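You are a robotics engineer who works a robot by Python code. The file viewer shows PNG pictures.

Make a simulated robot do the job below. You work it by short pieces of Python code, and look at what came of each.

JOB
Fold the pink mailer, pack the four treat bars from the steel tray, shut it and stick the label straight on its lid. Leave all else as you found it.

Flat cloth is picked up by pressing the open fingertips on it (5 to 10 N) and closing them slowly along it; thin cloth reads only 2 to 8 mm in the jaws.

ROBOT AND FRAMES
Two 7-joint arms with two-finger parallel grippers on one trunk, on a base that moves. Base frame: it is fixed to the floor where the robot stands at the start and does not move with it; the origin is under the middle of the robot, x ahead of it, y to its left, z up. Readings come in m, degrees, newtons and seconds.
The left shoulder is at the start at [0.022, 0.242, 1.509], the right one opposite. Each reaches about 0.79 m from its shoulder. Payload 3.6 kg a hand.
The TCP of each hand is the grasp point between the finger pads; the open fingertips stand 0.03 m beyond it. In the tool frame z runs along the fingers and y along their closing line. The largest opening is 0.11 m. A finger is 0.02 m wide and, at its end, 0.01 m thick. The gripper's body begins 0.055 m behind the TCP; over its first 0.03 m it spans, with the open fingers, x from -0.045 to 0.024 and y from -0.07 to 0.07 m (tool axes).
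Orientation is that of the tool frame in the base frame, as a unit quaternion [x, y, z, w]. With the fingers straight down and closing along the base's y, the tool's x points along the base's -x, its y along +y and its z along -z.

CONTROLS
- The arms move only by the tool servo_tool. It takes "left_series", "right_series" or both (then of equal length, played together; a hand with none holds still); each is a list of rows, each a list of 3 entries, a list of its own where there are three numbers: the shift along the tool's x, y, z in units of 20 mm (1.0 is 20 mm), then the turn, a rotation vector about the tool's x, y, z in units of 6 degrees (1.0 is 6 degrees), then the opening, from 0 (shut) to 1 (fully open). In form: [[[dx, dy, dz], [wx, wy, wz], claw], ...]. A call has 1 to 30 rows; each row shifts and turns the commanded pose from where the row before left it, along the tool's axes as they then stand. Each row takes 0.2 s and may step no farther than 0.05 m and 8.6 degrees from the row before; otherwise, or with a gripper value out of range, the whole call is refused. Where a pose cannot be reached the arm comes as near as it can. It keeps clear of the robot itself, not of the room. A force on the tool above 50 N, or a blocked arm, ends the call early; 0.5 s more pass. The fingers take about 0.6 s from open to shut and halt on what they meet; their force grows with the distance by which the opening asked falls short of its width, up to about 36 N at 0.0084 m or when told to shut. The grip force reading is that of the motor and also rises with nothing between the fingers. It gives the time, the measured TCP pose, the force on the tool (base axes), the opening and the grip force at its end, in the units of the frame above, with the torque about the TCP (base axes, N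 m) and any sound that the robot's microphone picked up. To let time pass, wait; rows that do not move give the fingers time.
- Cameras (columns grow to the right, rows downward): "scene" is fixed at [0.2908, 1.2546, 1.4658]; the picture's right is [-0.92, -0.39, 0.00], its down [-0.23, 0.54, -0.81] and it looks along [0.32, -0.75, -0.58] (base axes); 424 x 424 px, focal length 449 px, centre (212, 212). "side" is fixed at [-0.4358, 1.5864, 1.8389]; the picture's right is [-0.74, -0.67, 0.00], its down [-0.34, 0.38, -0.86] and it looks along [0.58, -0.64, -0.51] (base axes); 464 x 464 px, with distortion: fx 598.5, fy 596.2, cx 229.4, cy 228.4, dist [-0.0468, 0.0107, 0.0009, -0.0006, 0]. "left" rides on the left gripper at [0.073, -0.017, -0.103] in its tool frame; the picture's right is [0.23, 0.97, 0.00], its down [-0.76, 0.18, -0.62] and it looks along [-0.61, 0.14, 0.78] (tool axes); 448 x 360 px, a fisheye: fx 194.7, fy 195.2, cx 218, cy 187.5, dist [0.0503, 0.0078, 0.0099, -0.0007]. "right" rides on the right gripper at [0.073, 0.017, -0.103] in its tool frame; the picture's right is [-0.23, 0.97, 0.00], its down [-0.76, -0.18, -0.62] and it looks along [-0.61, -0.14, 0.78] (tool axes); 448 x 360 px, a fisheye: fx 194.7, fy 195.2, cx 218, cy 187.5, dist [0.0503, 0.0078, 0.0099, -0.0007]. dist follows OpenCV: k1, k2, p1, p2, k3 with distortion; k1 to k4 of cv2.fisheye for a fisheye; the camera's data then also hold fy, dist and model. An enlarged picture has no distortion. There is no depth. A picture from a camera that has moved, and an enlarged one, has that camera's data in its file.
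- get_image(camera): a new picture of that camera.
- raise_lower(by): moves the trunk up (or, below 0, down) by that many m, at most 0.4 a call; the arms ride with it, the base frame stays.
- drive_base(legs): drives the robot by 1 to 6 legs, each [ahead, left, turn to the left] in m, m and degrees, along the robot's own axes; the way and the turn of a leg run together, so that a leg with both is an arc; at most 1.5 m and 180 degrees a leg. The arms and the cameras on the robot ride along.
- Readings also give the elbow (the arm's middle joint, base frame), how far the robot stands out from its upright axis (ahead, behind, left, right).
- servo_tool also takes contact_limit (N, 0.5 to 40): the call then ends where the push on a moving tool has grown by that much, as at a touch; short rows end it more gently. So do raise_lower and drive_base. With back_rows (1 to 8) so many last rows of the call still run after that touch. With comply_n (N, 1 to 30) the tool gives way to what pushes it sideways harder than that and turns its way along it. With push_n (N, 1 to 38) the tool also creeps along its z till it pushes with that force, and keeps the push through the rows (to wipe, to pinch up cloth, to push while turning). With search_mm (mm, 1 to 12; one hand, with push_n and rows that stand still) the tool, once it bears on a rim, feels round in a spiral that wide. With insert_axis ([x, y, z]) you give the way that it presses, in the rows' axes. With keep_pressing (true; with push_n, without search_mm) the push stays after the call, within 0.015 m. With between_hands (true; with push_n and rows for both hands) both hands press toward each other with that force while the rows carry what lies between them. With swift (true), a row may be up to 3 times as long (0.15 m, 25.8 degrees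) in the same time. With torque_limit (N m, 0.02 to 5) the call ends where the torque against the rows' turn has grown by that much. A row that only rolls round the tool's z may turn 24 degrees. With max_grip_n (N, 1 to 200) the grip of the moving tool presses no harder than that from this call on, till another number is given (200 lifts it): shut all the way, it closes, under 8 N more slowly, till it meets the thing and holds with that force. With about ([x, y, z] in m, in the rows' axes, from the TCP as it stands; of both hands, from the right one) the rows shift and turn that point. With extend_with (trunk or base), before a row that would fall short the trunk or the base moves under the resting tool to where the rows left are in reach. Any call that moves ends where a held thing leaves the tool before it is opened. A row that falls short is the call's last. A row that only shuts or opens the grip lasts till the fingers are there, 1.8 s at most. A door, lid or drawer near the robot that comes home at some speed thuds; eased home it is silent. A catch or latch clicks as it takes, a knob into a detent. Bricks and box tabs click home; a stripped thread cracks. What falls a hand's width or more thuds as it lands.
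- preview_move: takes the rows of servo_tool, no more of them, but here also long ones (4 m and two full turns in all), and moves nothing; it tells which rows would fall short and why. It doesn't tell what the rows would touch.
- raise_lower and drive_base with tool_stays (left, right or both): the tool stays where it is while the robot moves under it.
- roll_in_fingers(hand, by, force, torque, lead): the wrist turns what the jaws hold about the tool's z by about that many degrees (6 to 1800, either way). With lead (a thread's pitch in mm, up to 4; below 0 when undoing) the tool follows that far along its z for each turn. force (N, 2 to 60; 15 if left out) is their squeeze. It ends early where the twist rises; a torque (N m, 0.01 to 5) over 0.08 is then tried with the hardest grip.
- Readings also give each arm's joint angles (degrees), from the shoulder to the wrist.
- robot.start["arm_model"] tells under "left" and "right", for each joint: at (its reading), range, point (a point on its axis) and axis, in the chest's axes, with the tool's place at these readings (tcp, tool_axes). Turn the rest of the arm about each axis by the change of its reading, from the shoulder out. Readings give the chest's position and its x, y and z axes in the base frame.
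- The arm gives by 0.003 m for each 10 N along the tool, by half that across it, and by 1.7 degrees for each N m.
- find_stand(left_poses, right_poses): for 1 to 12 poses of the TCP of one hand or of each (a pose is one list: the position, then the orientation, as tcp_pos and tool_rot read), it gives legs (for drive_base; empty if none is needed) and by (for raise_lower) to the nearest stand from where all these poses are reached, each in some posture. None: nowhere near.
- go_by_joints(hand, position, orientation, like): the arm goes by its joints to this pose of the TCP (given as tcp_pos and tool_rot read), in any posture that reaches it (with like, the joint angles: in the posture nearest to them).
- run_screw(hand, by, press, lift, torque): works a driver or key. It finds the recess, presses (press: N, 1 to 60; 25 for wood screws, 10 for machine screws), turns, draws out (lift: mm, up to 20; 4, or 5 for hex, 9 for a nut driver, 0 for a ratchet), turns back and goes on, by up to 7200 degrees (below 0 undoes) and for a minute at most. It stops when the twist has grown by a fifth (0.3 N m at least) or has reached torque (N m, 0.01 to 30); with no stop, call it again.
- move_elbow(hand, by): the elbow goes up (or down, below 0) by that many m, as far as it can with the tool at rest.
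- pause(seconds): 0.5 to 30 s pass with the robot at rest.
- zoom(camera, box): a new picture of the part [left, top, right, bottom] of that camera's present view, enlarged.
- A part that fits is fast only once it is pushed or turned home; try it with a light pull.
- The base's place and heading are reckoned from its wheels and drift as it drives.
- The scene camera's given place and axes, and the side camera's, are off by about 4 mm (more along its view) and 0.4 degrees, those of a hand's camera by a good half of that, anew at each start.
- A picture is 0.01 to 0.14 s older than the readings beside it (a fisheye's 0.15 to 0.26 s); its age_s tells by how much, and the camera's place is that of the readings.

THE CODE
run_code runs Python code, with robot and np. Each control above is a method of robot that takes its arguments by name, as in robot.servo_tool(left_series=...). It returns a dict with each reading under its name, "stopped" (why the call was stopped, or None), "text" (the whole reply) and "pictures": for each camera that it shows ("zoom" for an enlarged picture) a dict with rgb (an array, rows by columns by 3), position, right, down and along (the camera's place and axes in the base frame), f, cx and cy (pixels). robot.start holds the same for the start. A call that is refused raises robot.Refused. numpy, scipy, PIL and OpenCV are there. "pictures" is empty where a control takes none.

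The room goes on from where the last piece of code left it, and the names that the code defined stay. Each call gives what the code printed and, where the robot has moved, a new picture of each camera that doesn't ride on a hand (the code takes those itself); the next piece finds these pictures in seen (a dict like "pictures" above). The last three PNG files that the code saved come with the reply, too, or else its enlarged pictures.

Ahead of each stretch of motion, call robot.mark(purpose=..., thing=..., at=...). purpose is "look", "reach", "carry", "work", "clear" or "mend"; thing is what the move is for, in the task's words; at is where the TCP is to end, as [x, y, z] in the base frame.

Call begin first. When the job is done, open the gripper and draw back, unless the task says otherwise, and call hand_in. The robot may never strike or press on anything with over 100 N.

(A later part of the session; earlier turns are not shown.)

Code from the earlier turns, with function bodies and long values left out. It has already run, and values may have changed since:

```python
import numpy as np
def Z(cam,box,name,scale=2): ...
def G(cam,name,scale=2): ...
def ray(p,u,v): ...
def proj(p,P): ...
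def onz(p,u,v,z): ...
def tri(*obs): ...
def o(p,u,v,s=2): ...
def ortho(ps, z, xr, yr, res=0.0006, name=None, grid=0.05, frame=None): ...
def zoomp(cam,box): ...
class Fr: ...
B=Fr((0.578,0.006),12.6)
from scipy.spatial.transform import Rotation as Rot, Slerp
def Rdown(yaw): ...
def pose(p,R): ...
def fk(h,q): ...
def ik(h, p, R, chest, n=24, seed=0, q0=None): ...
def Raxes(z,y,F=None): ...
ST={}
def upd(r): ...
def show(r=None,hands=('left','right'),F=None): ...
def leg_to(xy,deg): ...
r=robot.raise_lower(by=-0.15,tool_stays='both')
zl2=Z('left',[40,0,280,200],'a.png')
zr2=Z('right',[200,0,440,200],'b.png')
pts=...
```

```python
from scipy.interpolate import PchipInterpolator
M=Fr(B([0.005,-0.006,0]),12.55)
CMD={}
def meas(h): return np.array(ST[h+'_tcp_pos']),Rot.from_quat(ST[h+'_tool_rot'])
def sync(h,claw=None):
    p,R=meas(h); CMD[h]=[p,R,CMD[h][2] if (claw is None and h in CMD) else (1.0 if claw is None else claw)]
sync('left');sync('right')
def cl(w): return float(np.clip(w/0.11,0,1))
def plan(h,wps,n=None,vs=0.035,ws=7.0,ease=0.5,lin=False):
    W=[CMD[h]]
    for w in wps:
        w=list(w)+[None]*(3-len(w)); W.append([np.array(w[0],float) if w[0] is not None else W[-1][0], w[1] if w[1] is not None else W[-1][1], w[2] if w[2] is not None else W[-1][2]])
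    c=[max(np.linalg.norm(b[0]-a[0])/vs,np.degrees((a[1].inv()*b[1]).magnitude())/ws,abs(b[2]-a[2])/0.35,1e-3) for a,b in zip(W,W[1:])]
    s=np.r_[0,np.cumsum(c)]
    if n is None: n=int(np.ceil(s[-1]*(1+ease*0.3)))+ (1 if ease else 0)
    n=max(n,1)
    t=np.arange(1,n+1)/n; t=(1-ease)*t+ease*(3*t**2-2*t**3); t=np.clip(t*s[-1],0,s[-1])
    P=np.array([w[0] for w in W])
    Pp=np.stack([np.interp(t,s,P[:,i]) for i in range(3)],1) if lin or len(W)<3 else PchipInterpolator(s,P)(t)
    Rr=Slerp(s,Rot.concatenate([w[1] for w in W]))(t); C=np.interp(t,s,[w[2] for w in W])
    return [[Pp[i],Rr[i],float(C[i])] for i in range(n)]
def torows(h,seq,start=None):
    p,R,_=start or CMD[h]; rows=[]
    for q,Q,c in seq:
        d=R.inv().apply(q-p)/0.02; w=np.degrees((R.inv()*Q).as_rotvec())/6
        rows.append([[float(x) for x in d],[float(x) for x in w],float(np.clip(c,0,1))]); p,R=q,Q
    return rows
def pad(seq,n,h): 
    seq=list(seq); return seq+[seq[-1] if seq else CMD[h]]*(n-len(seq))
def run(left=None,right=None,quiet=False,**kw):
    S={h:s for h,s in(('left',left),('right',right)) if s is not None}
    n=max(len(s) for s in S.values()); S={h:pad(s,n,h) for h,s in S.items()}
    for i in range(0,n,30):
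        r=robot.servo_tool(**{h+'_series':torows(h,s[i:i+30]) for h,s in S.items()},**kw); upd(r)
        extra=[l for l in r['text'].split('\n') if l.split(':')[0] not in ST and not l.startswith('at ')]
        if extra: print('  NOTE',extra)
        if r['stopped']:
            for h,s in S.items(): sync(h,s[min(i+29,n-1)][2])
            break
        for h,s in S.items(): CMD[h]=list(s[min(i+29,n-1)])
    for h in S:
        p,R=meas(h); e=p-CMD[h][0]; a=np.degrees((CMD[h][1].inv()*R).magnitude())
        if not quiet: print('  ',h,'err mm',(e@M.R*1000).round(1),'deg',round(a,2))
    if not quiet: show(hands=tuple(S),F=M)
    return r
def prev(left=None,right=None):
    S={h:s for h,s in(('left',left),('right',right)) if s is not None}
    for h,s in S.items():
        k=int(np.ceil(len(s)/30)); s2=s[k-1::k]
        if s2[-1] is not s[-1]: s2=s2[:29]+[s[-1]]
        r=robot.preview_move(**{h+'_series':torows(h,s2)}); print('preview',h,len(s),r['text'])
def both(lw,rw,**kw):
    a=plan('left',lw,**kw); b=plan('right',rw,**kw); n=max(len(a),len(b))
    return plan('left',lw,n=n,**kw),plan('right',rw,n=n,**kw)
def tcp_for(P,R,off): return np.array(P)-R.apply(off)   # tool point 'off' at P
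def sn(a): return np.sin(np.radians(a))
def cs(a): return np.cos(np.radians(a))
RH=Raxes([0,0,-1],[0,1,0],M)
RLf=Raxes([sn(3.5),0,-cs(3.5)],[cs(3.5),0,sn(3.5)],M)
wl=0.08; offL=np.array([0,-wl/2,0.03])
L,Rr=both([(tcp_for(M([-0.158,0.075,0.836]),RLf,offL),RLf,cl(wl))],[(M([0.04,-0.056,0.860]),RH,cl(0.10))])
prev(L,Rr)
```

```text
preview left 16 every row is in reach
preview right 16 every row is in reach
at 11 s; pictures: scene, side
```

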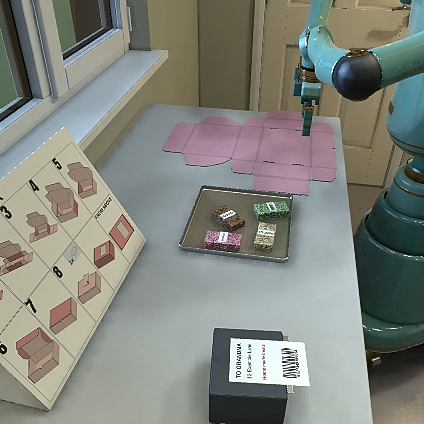

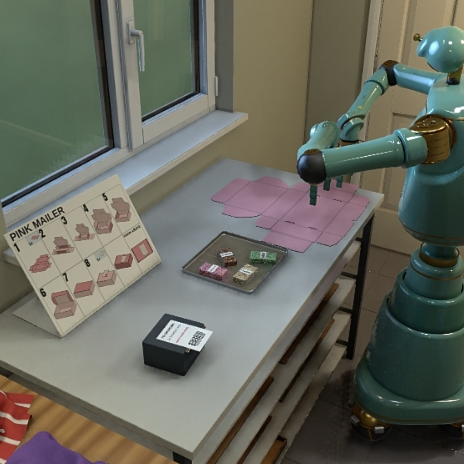

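```python
robot.mark(purpose='reach',thing='pink mailer front wall',at=list(map(float,L[-1][0])))
r=run(L,Rr)
r=run(right=plan('right',[(M([0.04,-0.056,0.845]),)],n=12,ease=0),contact_limit=4)
print(r['text'])
pl3=G('left','a.png')
```

```text
left err mm [ 2.  -1.7 -2.1] deg 0.18
   right err mm [ 0.  -0.9 -1.3] deg 0.17
t 15.1 stopped: None
  left tcp(box) [-0.1179  0.0733  0.8663] F [ 0.8675 -0.7053 -0.1   ] T [0.0358 0.0228 0.04  ] w 0.0802 gf 0.0 
     q [63.9, 34.1, -93.1, 122.6, 86.0, -105.4, 33.4] elbow [0.3537, 0.3215, 1.0889]
  right tcp(box) [ 0.04   -0.0569  0.8587] F [-0.358  -0.2276 -0.5   ] T [-0.0141 -0.0173 -0.03  ] w 0.101 gf 0.0 
     q [87.7, 7.5, -114.2, 75.0, -112.8, 74.9, -131.2] elbow [0.5708, -0.2968, 1.1779]
   right err mm [0. 0. 0.] deg 0.0
t 17.3 stopped: stopped in row 8 (right hand): the force on the tool changed by as much as was asked; the commanded pose now lies on the row's line, as far along as the tool got
  right tcp(box) [ 0.0409 -0.0552  0.8527] F [ 0.1949 -0.9654  0.8   ] T [ 0.0683 -0.0152 -0.05  ] w 0.101 gf 0.0 
     q [87.0, 7.0, -114.4, 73.7, -112.8, 74.4, -131.5] elbow [0.5696, -0.2944, 1.1783]
t: 17.3
left_tcp_pos: [0.4531, 0.0472, 0.8663]
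left_tool_rot: [0.626, 0.779, 0.024, 0.018]
left_force: [0.2, 0.5, -0.2]
left_ft_torque: [0.03, 0.02, 0.03]
left_gripper_width: 0.0802
left_finger_force: 0.0
left_joint angles: [63.9, 34.1, -93.1, 122.6, 86.0, -105.4, 33.4]
left_elbow: [0.3537, 0.3215, 1.0889]
right_tcp_pos: [0.6361, -0.0438, 0.8527]
right_tool_rot: [-0.109, 0.994, -0.001, 0.0]
right_force: [0.4, -0.9, 0.8]
right_ft_torque: [0.07, 0.0, -0.05]
right_gripper_width: 0.101
right_finger_force: 0.0
right_joint angles: [87.0, 7.0, -114.4, 73.7, -112.8, 74.4, -131.5]
right_elbow: [0.5696, -0.2944, 1.1783]
right joints allow a turn about the tool's z of: [320.0, -40.0]
trunk travel left (down, up): [-0.351, 0.412]
robot x, y, heading: [0.1585, -0.1265, 12.9]
stands out: [0.543, 0.291, 0.453, 0.327]
chest position: [0.1968, -0.1187, 1.2377]
chest axes: [[0.97, 0.2188, -0.106], [-0.22, 0.9755, -0.0001], [0.1034, 0.0234, 0.9944]]
stopped in row 8 (right hand): the force on the tool changed by as much as was asked; the commanded pose now lies on the row's line, as far along as the tool got
at 17 s; pictures: scene, side, a.png
```

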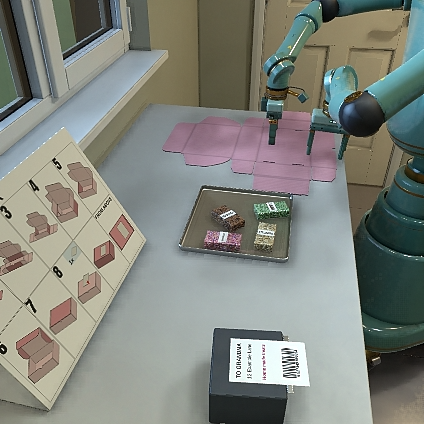

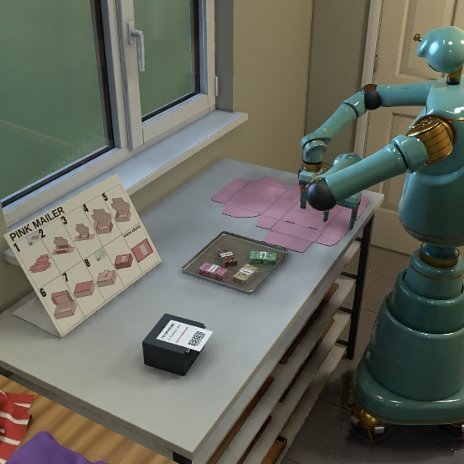

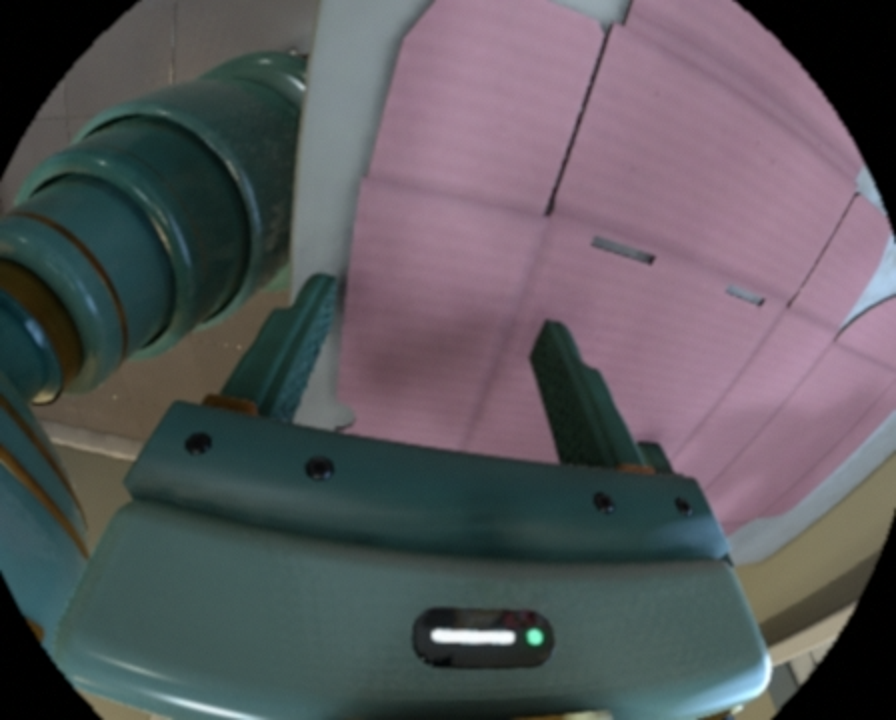

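```python
ZT=0.8225
robot.mark(purpose='work',thing='hold the pink mailer down',at=list(map(float,CMD['right'][0])))
r=run(right=[CMD['right']]*6,push_n=18,keep_pressing=True); print(r['text'].split('\n')[-2:])
pl3=robot.get_image(camera='left')['pictures']['left']; zl3=zoomp('left',[130,40,330,240])
pr3=robot.get_image(camera='right')['pictures']['right']
ortho([pl3,zl3],ZT,(-0.2,0.1),(-0.05,0.25),res=0.0003,name='a.png',frame=M,grid=0.01)
ortho([pr3],ZT,(-0.2,0.1),(-0.25,0.2),res=0.0004,name='b.png',frame=M,grid=0.02)
```

```text
right err mm [-0.1  0.  -0.1] deg 0.2
t 18.6 stopped: None
  right tcp(box) [ 0.0408 -0.0552  0.8526] F [-0.4022 -2.2668 17.9   ] T [-0.0466  0.0206  0.    ] w 0.101 gf 0.1 
     q [86.9, 6.8, -114.4, 73.4, -112.8, 74.3, -131.6] elbow [0.5724, -0.2919, 1.1713]
['chest position: [0.1967, -0.1198, 1.2375]', 'chest axes: [[0.9701, 0.2187, -0.1048], [-0.2199, 0.9755, 0.0001], [0.1023, 0.0229, 0.9945]]']
at 19 s; pictures: scene, side, a.png, b.png
```

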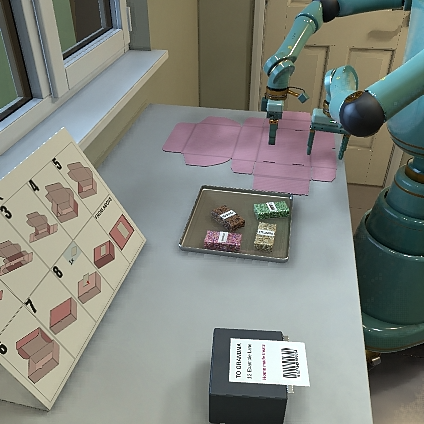

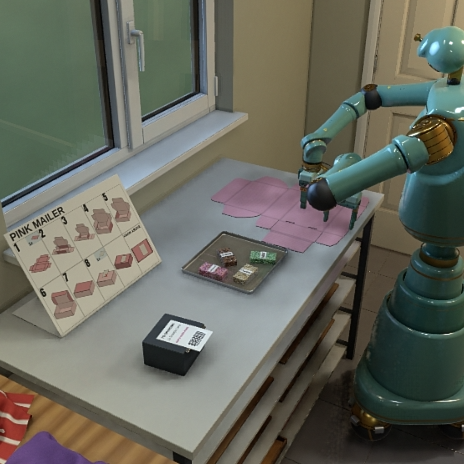

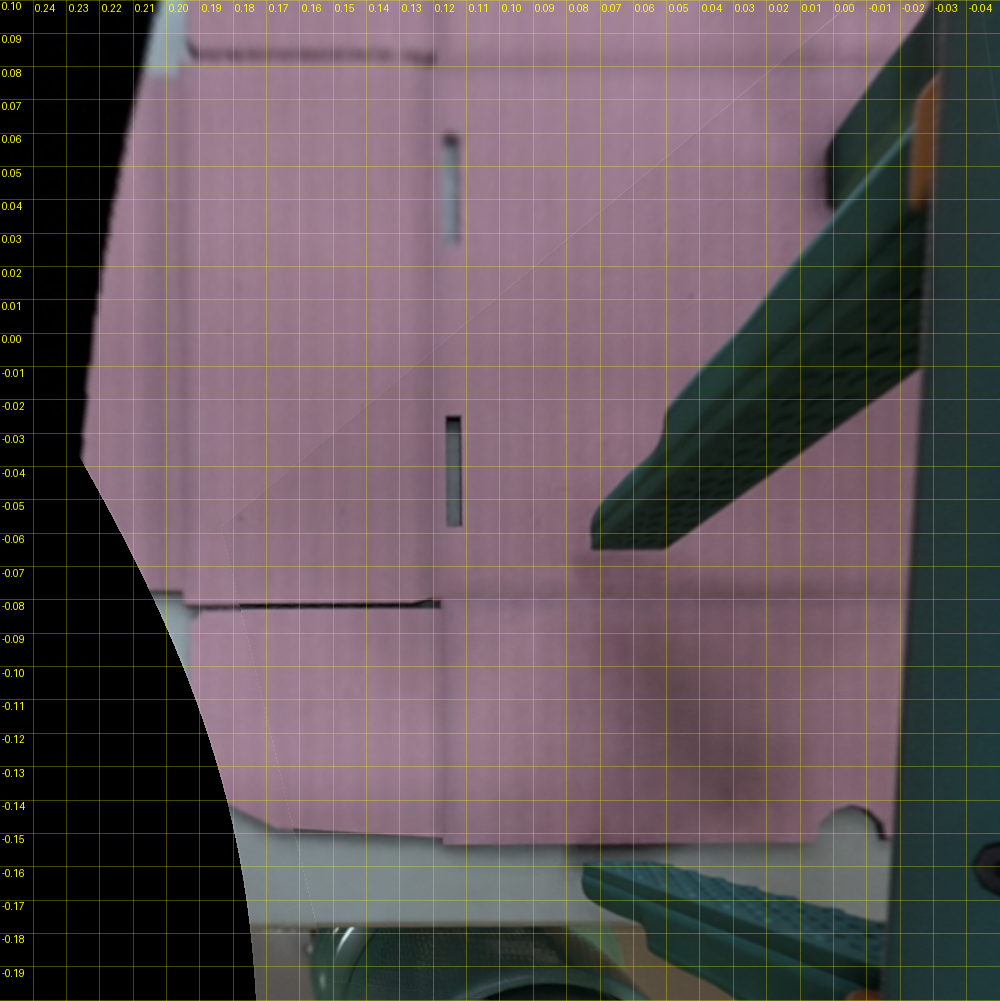

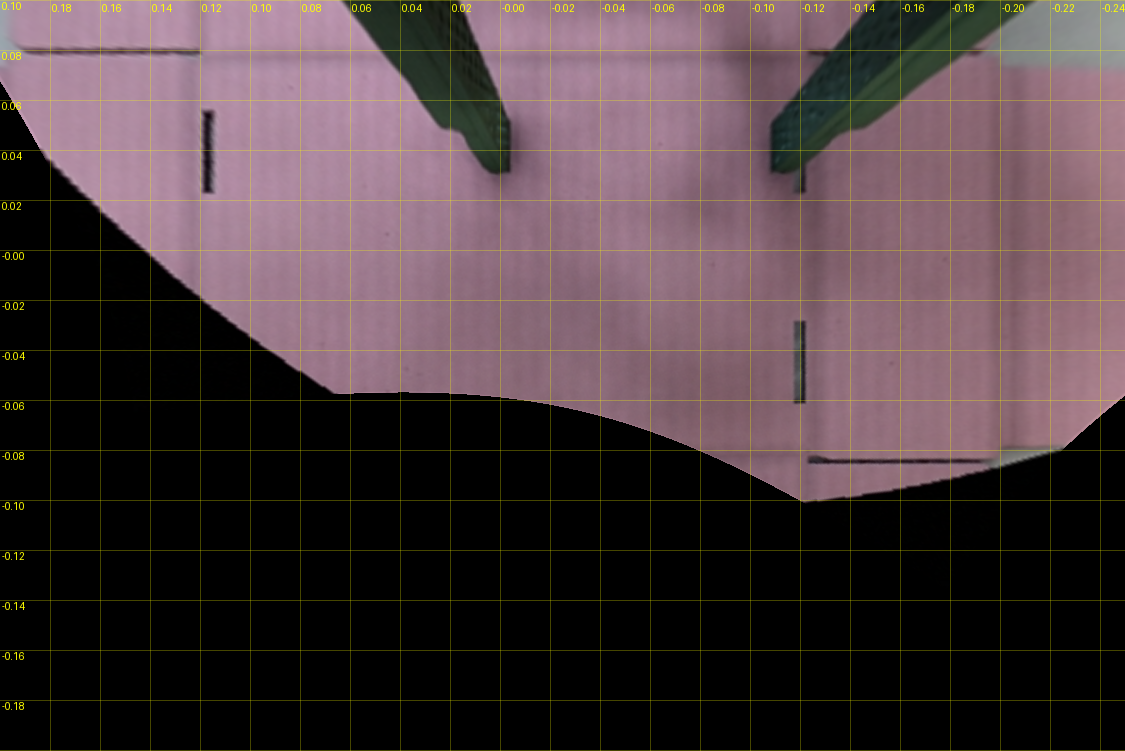

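```python
def tip(h,off): 
    p,R=meas(h); return M.inv(p+R.apply(off))
robot.mark(purpose='reach',thing='pink mailer front wall',at=list(map(float,tcp_for(M([-0.159,0.075,0.8205]),RLf,offL))))
s=plan('left',[(tcp_for(M([-0.160,0.075,0.825]),RLf,offL),)],n=3,ease=0)
CM=CMD['left']; CMD['left']=s[-1]; s+=plan('left',[(tcp_for(M([-0.160,0.075,0.815]),RLf,offL),)],n=10,ease=0); CMD['left']=CM
r=run(left=s,contact_limit=3)
print(tip('left',offL), tip('left',[0,wl/2,0.03])); show(F=M)
```

```text
left err mm [0. 0. 0.] deg 0.0
t 20.9 stopped: stopped in row 9 (left hand): the force on the tool changed by as much as was asked; the commanded pose now lies on the row's line, as far along as the tool got
  left tcp(box) [-0.1221  0.0743  0.8534] F [-0.358  -0.2276  0.5   ] T [ 0.0087  0.039  -0.01  ] w 0.0803 gf 0.4 
     q [62.0, 33.9, -93.7, 121.2, 83.2, -103.9, 32.1] elbow [0.352, 0.3168, 1.0802]
[-0.1602  0.0743  0.8211] [-0.0804  0.0744  0.8258]
t 20.9 stopped: stopped in row 9 (left hand): the force on the tool changed by as much as was asked; the commanded pose now lies on the row's line, as far along as the tool got
  left tcp(box) [-0.1221  0.0743  0.8534] F [-0.358  -0.2276  0.5   ] T [ 0.0087  0.039  -0.01  ] w 0.0803 gf 0.4 
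     q [62.0, 33.9, -93.7, 121.2, 83.2, -103.9, 32.1] elbow [0.352, 0.3168, 1.0802]
  right tcp(box) [ 0.0408 -0.0552  0.8526] F [-0.1314 -3.3515 16.8   ] T [-0.0716  0.0467  0.05  ] w 0.101 gf 0.2 
     q [86.9, 6.8, -114.4, 73.4, -112.8, 74.3, -131.6] elbow [0.5724, -0.2919, 1.1713]
at 21 s; pictures: scene, side
```

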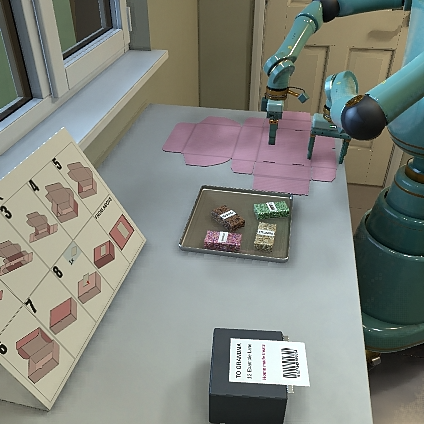

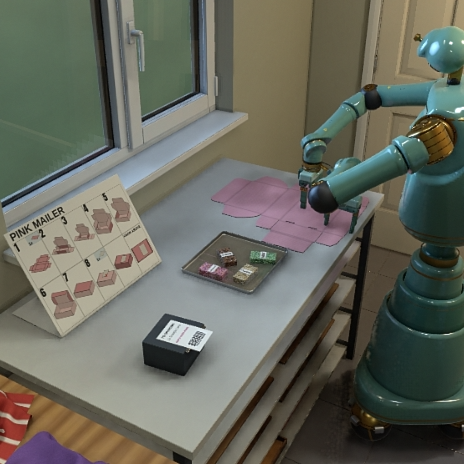

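```python
robot.mark(purpose='work',thing='pink mailer front wall',at=list(map(float,tcp_for(M([-0.152,0.075,0.821]),RLf,offL))))
r=run(left=plan('left',[(tcp_for(M([-0.149,0.0745,0.8210]),RLf,offL),RLf)],n=11,ease=0),contact_limit=4)
print(tip('left',offL)); show(F=M,hands=('right',))
Z('left',[120,90,240,210],'a.png')
```

```text
left err mm [0. 0. 0.] deg 0.0
t 23.1 stopped: stopped in row 8 (left hand): the force on the tool changed by as much as was asked; the commanded pose now lies on the row's line, as far along as the tool got
  left tcp(box) [-0.116   0.0731  0.8525] F [-2.0829 -1.073   0.5   ] T [0.0391 0.0835 0.    ] w 0.0803 gf 1.6 
     q [62.4, 33.7, -93.2, 119.8, 84.0, -103.4, 30.7] elbow [0.3531, 0.3161, 1.0817]
[-0.1543  0.0732  0.8204]
t 23.1 stopped: stopped in row 8 (left hand): the force on the tool changed by as much as was asked; the commanded pose now lies on the row's line, as far along as the tool got
  right tcp(box) [ 0.0407 -0.0552  0.8525] F [-0.1635 -2.115  20.    ] T [-0.0737  0.0369  0.03  ] w 0.101 gf 0.0 
     q [86.9, 6.9, -114.4, 73.5, -113.0, 74.2, -131.4] elbow [0.5681, -0.2951, 1.1729]
at 23 s; pictures: scene, side, a.png
```

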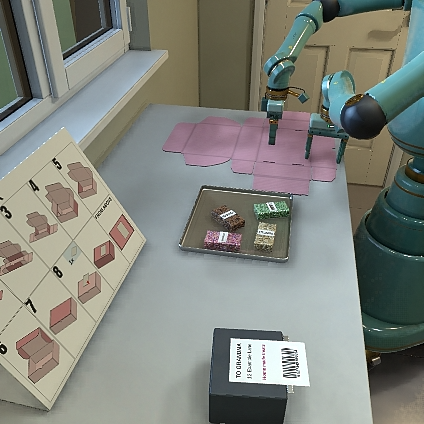

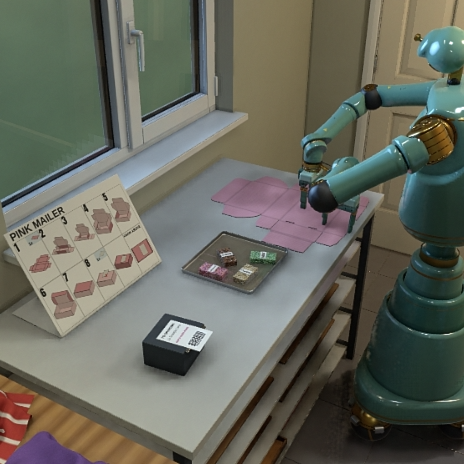

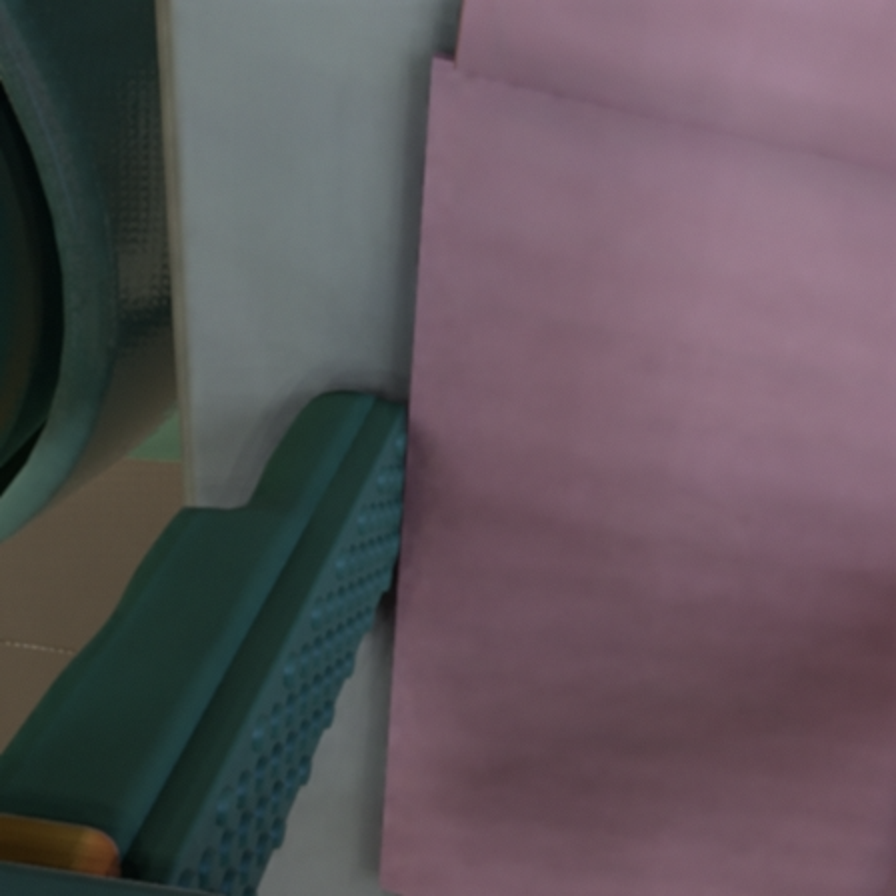

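```python
def arcF(phi,Lr,hu=-0.080,hz=0.8215,dn=0.001,v=0.074):
    return M([hu-Lr*cs(phi)-dn*sn(phi),v,hz+Lr*sn(phi)-dn*cs(phi)])
seq=[[tcp_for(arcF(a,0.0723),RLf,offL),RLf,cl(wl)] for a in (0,1.5,4,8,13,19,25,31,36,40)]
robot.mark(purpose='work',thing='fold up the front wall',at=list(map(float,seq[-1][0])))
r=run(left=seq)
print(tip('left',offL)); show(F=M,hands=('right',))
Z('scene',[250,90,360,200],'a.png'); G('left','b.png');
```

```text
left err mm [0.4 1.6 1.8] deg 0.43
t 25.6 stopped: None
  left tcp(box) [-0.0975  0.0756  0.9014] F [ 0.1297 -1.2582 -0.1   ] T [-0.0217 -0.0054 -0.01  ] w 0.0802 gf 0.0 
     q [69.4, 34.6, -91.2, 123.0, 93.0, -107.1, 33.0] elbow [0.3681, 0.3248, 1.1133]
[-0.1354  0.0756  0.8687]
t 25.6 stopped: None
  right tcp(box) [ 0.0409 -0.0551  0.8526] F [ 0.5201 -1.3452 17.5   ] T [-0.0477  0.0618 -0.04  ] w 0.1009 gf 0.0 
     q [86.9, 6.9, -114.4, 73.5, -112.9, 74.2, -131.3] elbow [0.5681, -0.2951, 1.1729]
at 26 s; pictures: scene, side, a.png, b.png
```

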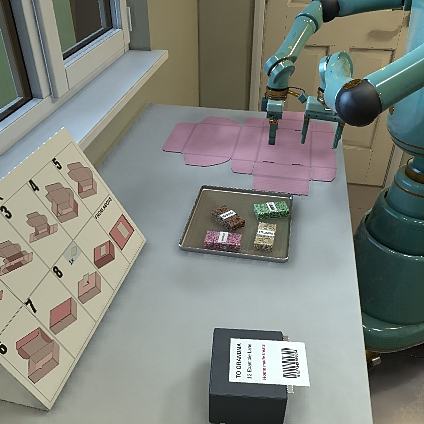

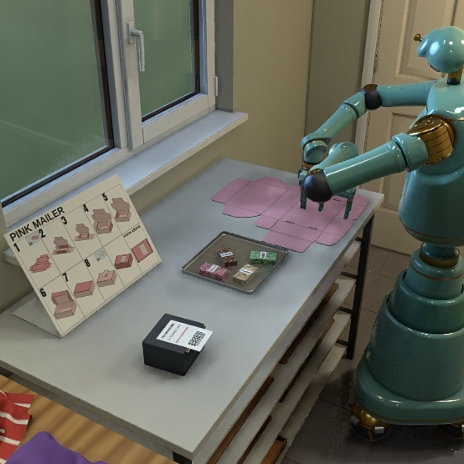

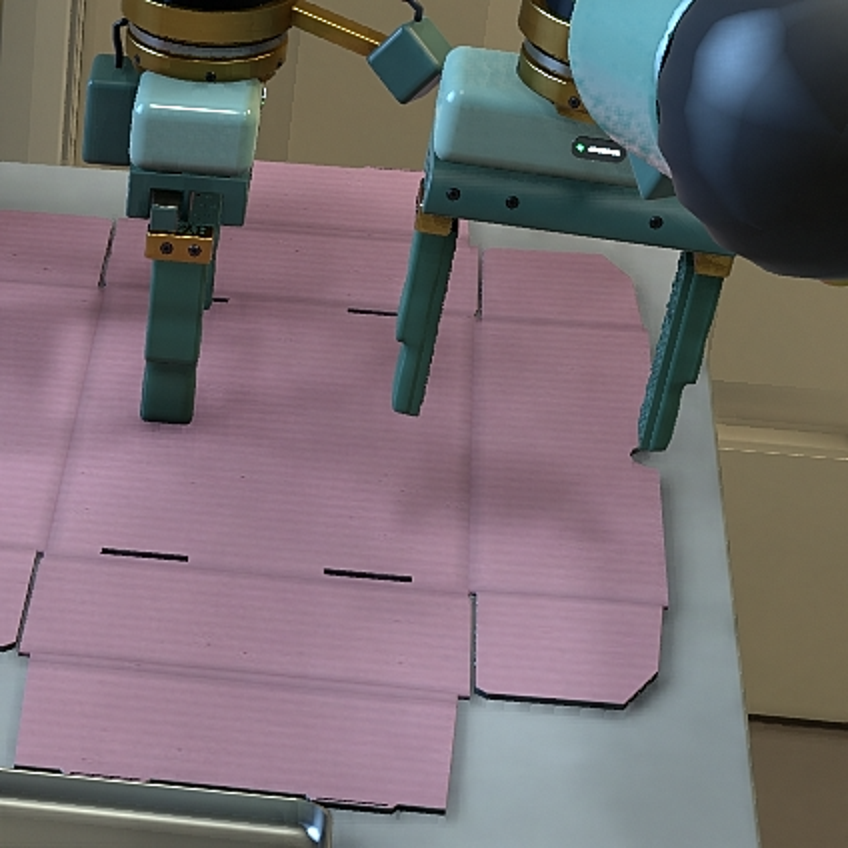

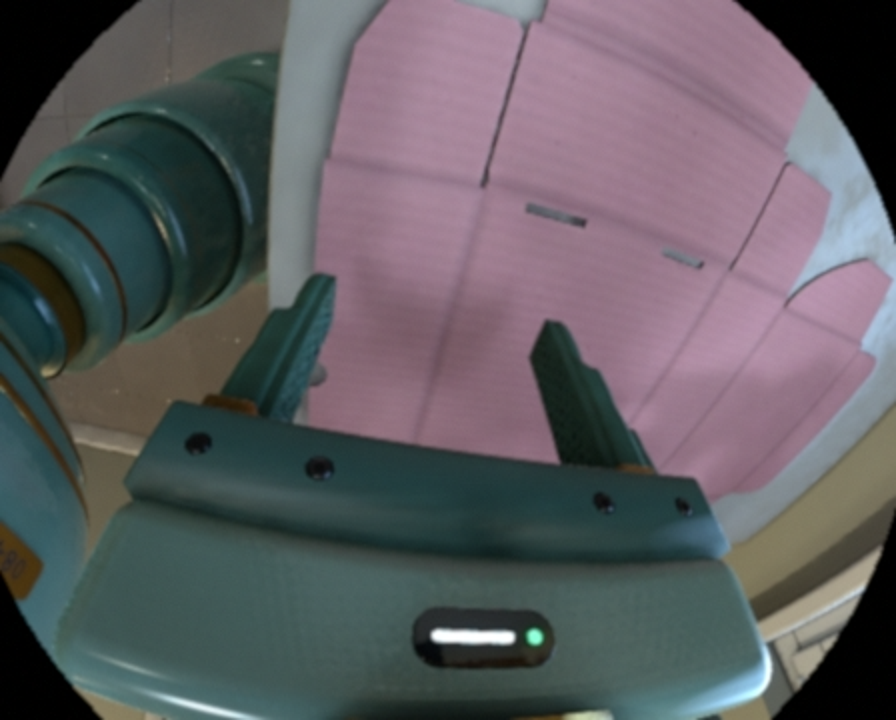

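```python
p=zoomp('left',[130,40,330,240])
ortho([robot.get_image(camera='left')['pictures']['left'],p],ZT,(-0.2,0.0),(-0.05,0.25),res=0.0003,name='a.png',frame=M,grid=0.01)
Z('scene',[300,150,350,200],'b.png')
Z('side',[300,200,370,270],'c.png');
```

```text
at 26 s; pictures: a.png, b.png, c.png
```

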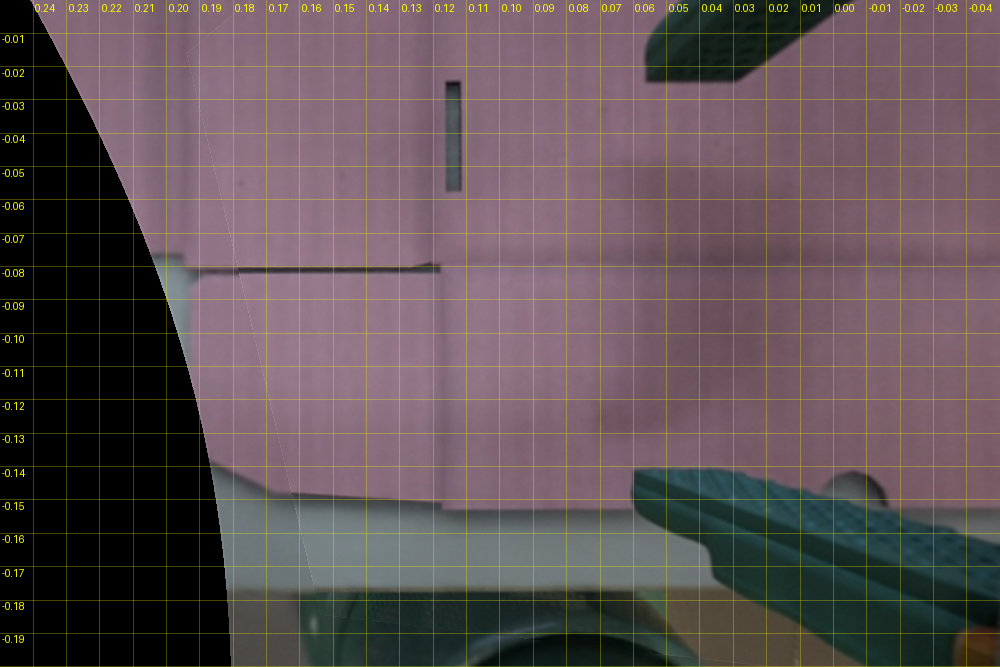

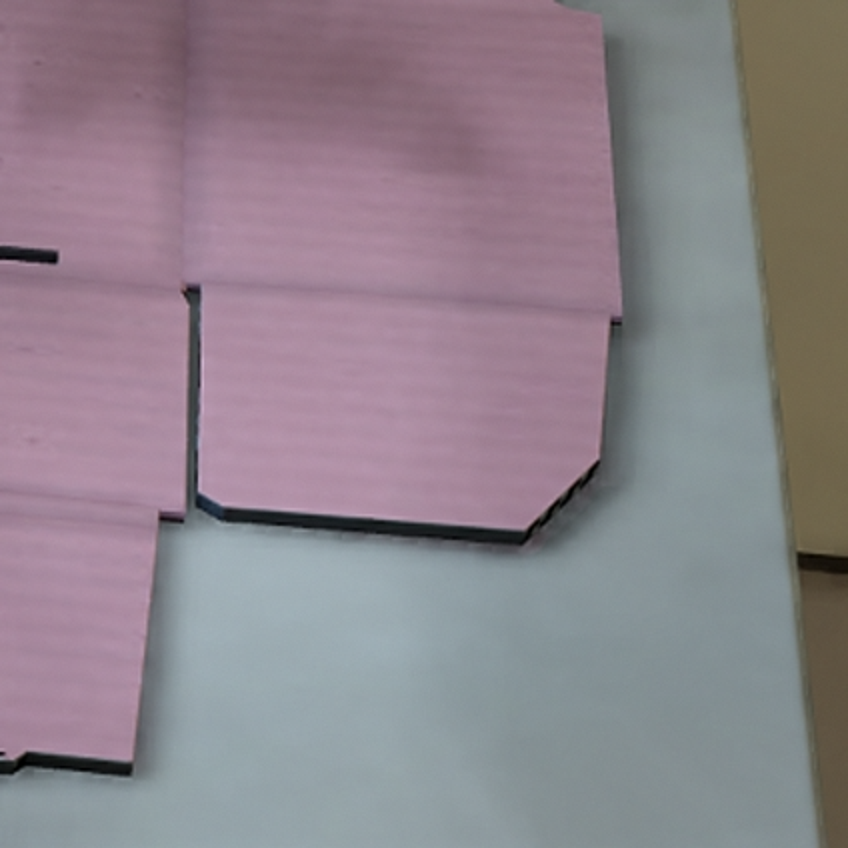

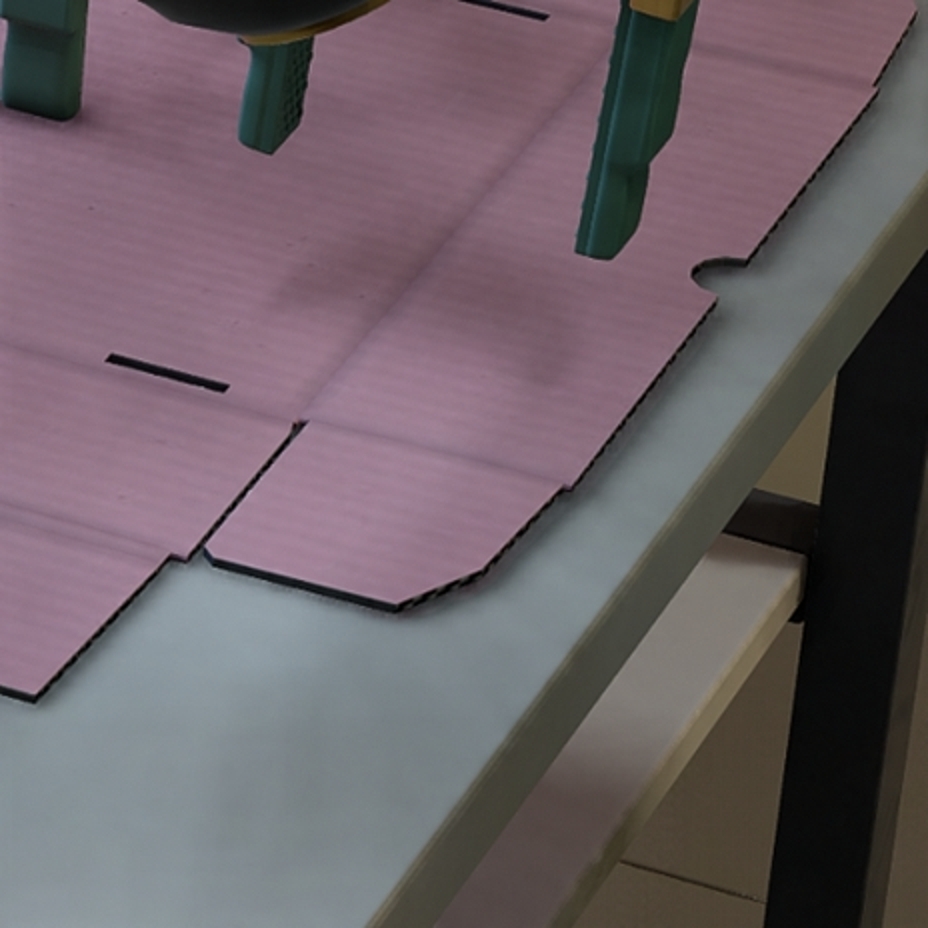

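```python
RLf=Raxes([sn(7),0,-cs(7)],[cs(7),0,sn(7)],M)
robot.mark(purpose='mend',thing='pink mailer front wall',at=list(map(float,tcp_for(M([-0.152,0.074,0.8212]),RLf,offL))))
s=plan('left',[(tcp_for(M([-0.156,0.074,0.845]),RLf,offL),RLf),(tcp_for(M([-0.159,0.074,0.8225]),RLf,offL),RLf)],n=7)
r=run(left=s); print(tip('left',offL))
r=run(left=plan('left',[(tcp_for(M([-0.156,0.074,0.8210]),RLf,offL),RLf),(tcp_for(M([-0.1515,0.074,0.8210]),RLf,offL),RLf)],n=5,ease=0))
print(tip('left',offL)); show(F=M,hands=('right',))
Z('left',[120,90,240,210],'a.png');
```

```text
left err mm [-1.   1.8  1.5] deg 0.4
t 27.3 stopped: None
  left tcp(box) [-0.124   0.0758  0.8587] F [-0.4232 -0.5205  0.4   ] T [ 0.0195 -0.0043  0.01  ] w 0.0802 gf 0.1 
     q [62.5, 34.4, -95.3, 124.3, 79.2, -105.0, 35.7] elbow [0.3477, 0.3202, 1.0806]
[-0.1598  0.0759  0.8238]
   left err mm [-1.   0.9  0.4] deg 0.11
t 28.6 stopped: None
  left tcp(box) [-0.1165  0.0749  0.8561] F [-4.4146 -0.0418 -0.5   ] T [0.0033 0.1529 0.01  ] w 0.0806 gf 2.1 
     q [62.6, 34.1, -94.8, 122.6, 79.5, -104.0, 33.9] elbow [0.3495, 0.3178, 1.086]
[-0.1525  0.075   0.8214]
t 28.6 stopped: None
  right tcp(box) [ 0.0409 -0.055   0.8526] F [ 1.2031 -2.4192 17.6   ] T [-0.0162  0.0651 -0.09  ] w 0.1009 gf 0.2 
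     q [86.9, 6.8, -114.4, 73.5, -113.0, 74.2, -131.3] elbow [0.5711, -0.2928, 1.1762]
at 29 s; pictures: scene, side, a.png
```

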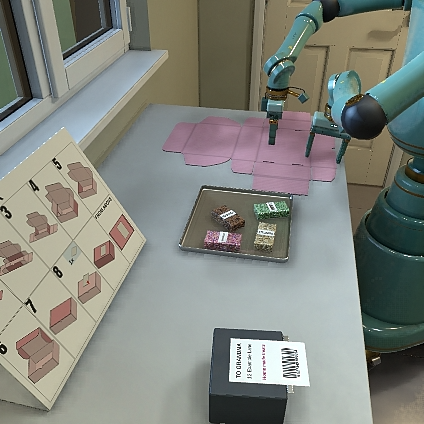

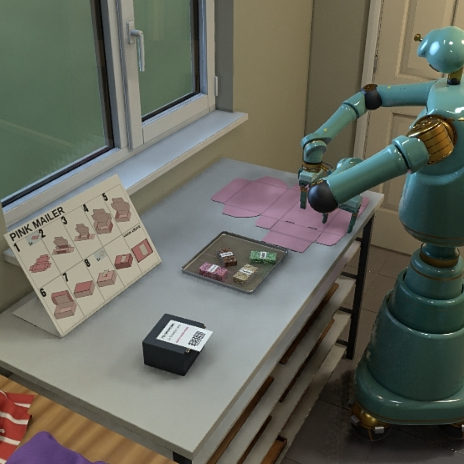

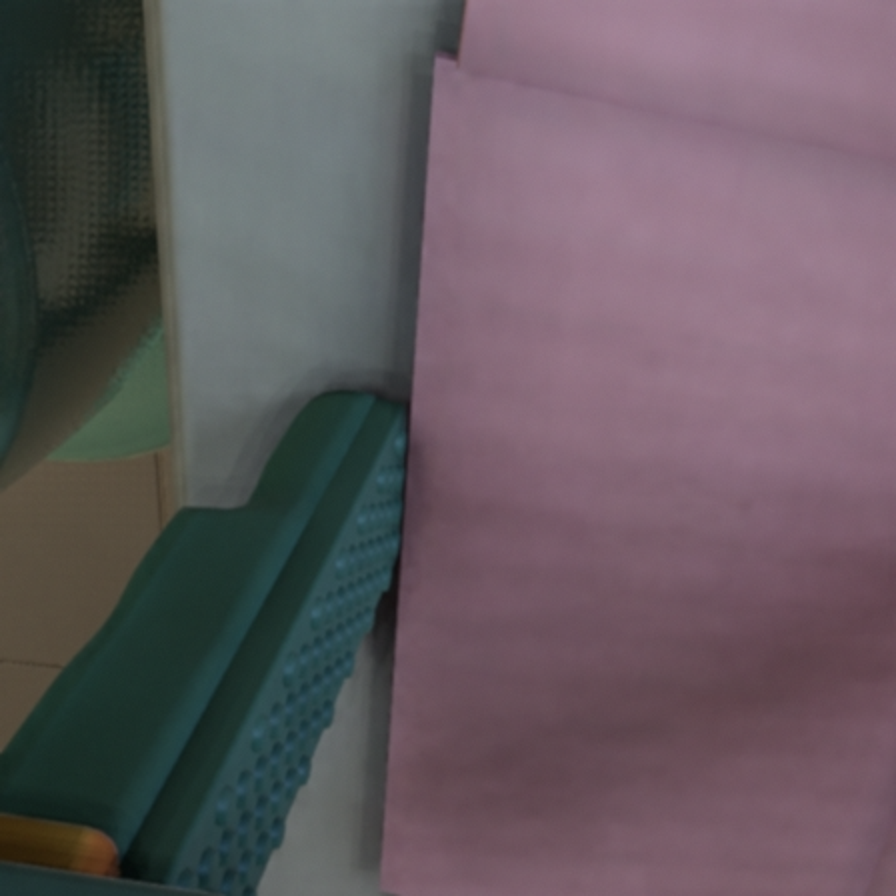

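```python
robot.mark(purpose='work',thing='fold up the front wall',at=list(map(float,tcp_for(arcF(115,0.065),RLf,offL))))
seq=[[tcp_for(arcF(a,0.0700,dn=0.0005),RLf,offL),RLf,cl(wl)] for a in (0,1.5,4,7,10.5,14)]
r=run(left=seq)
print(tip('left',offL)); show(F=M,hands=('right',))
Z('left',[120,90,240,210],'a.png');Z('scene',[290,130,360,200],'b.png');
```

```text
left err mm [-0.6  1.5  1.4] deg 0.55
t 30.2 stopped: None
  left tcp(box) [-0.1126  0.0755  0.874 ] F [-0.0542  0.217  -1.2   ] T [ 0.0065  0.0293 -0.01  ] w 0.0801 gf 0.0 
     q [64.9, 34.5, -94.1, 124.3, 82.6, -105.7, 35.2] elbow [0.3555, 0.3214, 1.0925]
[-0.1483  0.0757  0.839 ]
t 30.2 stopped: None
  right tcp(box) [ 0.0413 -0.0548  0.8525] F [ 0.021  -1.7463 19.8   ] T [-0.0553  0.0738 -0.13  ] w 0.1009 gf 0.0 
     q [86.9, 6.8, -114.4, 73.3, -112.9, 74.2, -131.2] elbow [0.5711, -0.2928, 1.1762]
at 30 s; pictures: scene, side, a.png, b.png
```

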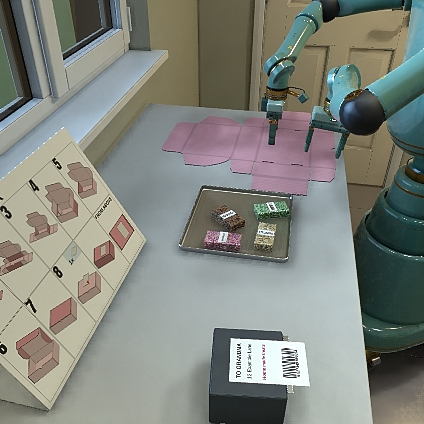

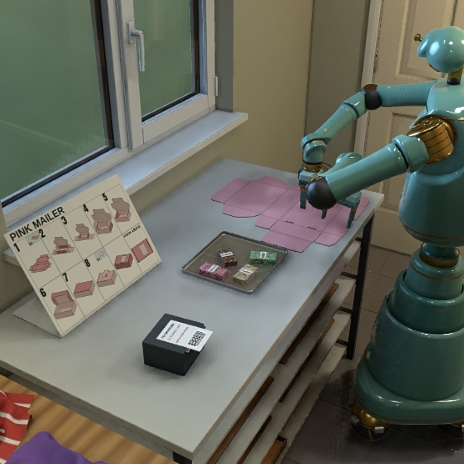

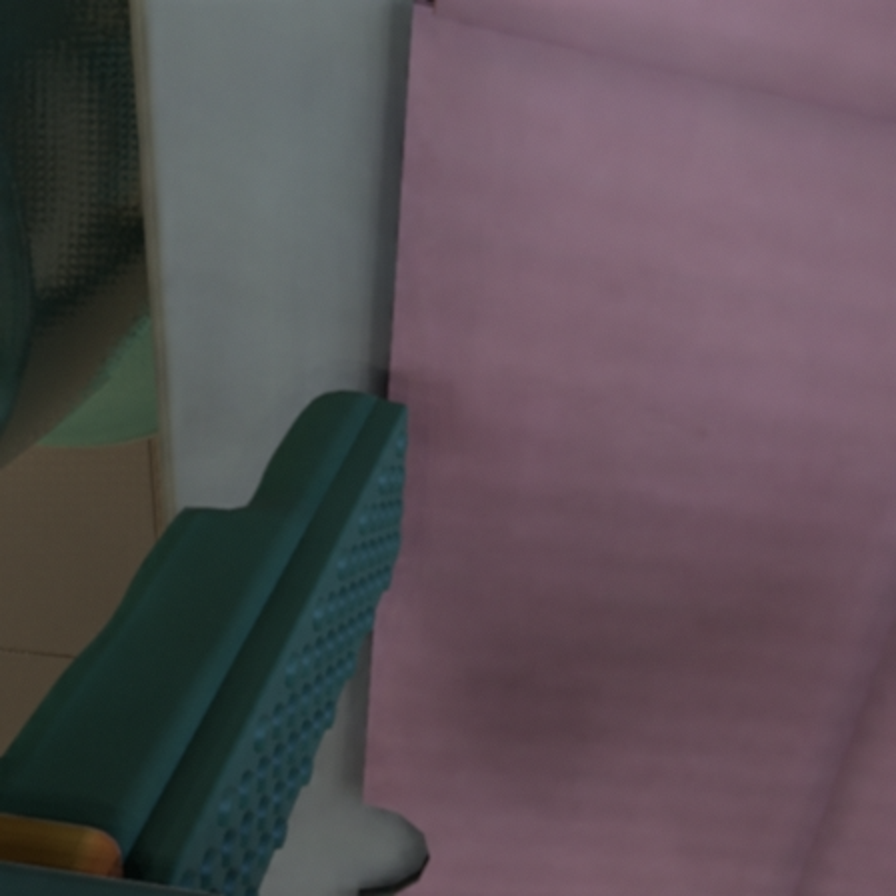

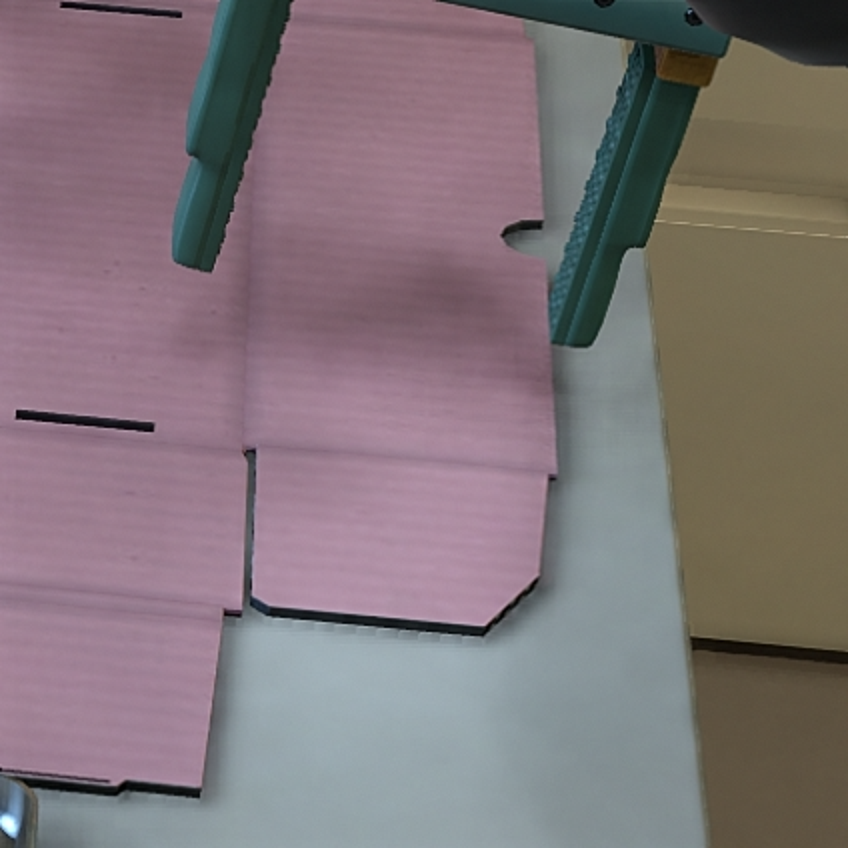

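```python
a=zoomp('scene',[240,100,345,205])
ortho([a],0.819,(-0.2,0.12),(-0.3,0.3),res=0.0005,name='a.png',frame=B,grid=0.02)
p=zoomp('left',[130,40,330,240])
ortho([robot.get_image(camera='left')['pictures']['left'],p],ZT,(-0.2,0.1),(-0.05,0.25),res=0.0003,name='b.png',frame=M,grid=0.01)
```

```text
at 30 s; pictures: a.png, b.png
```

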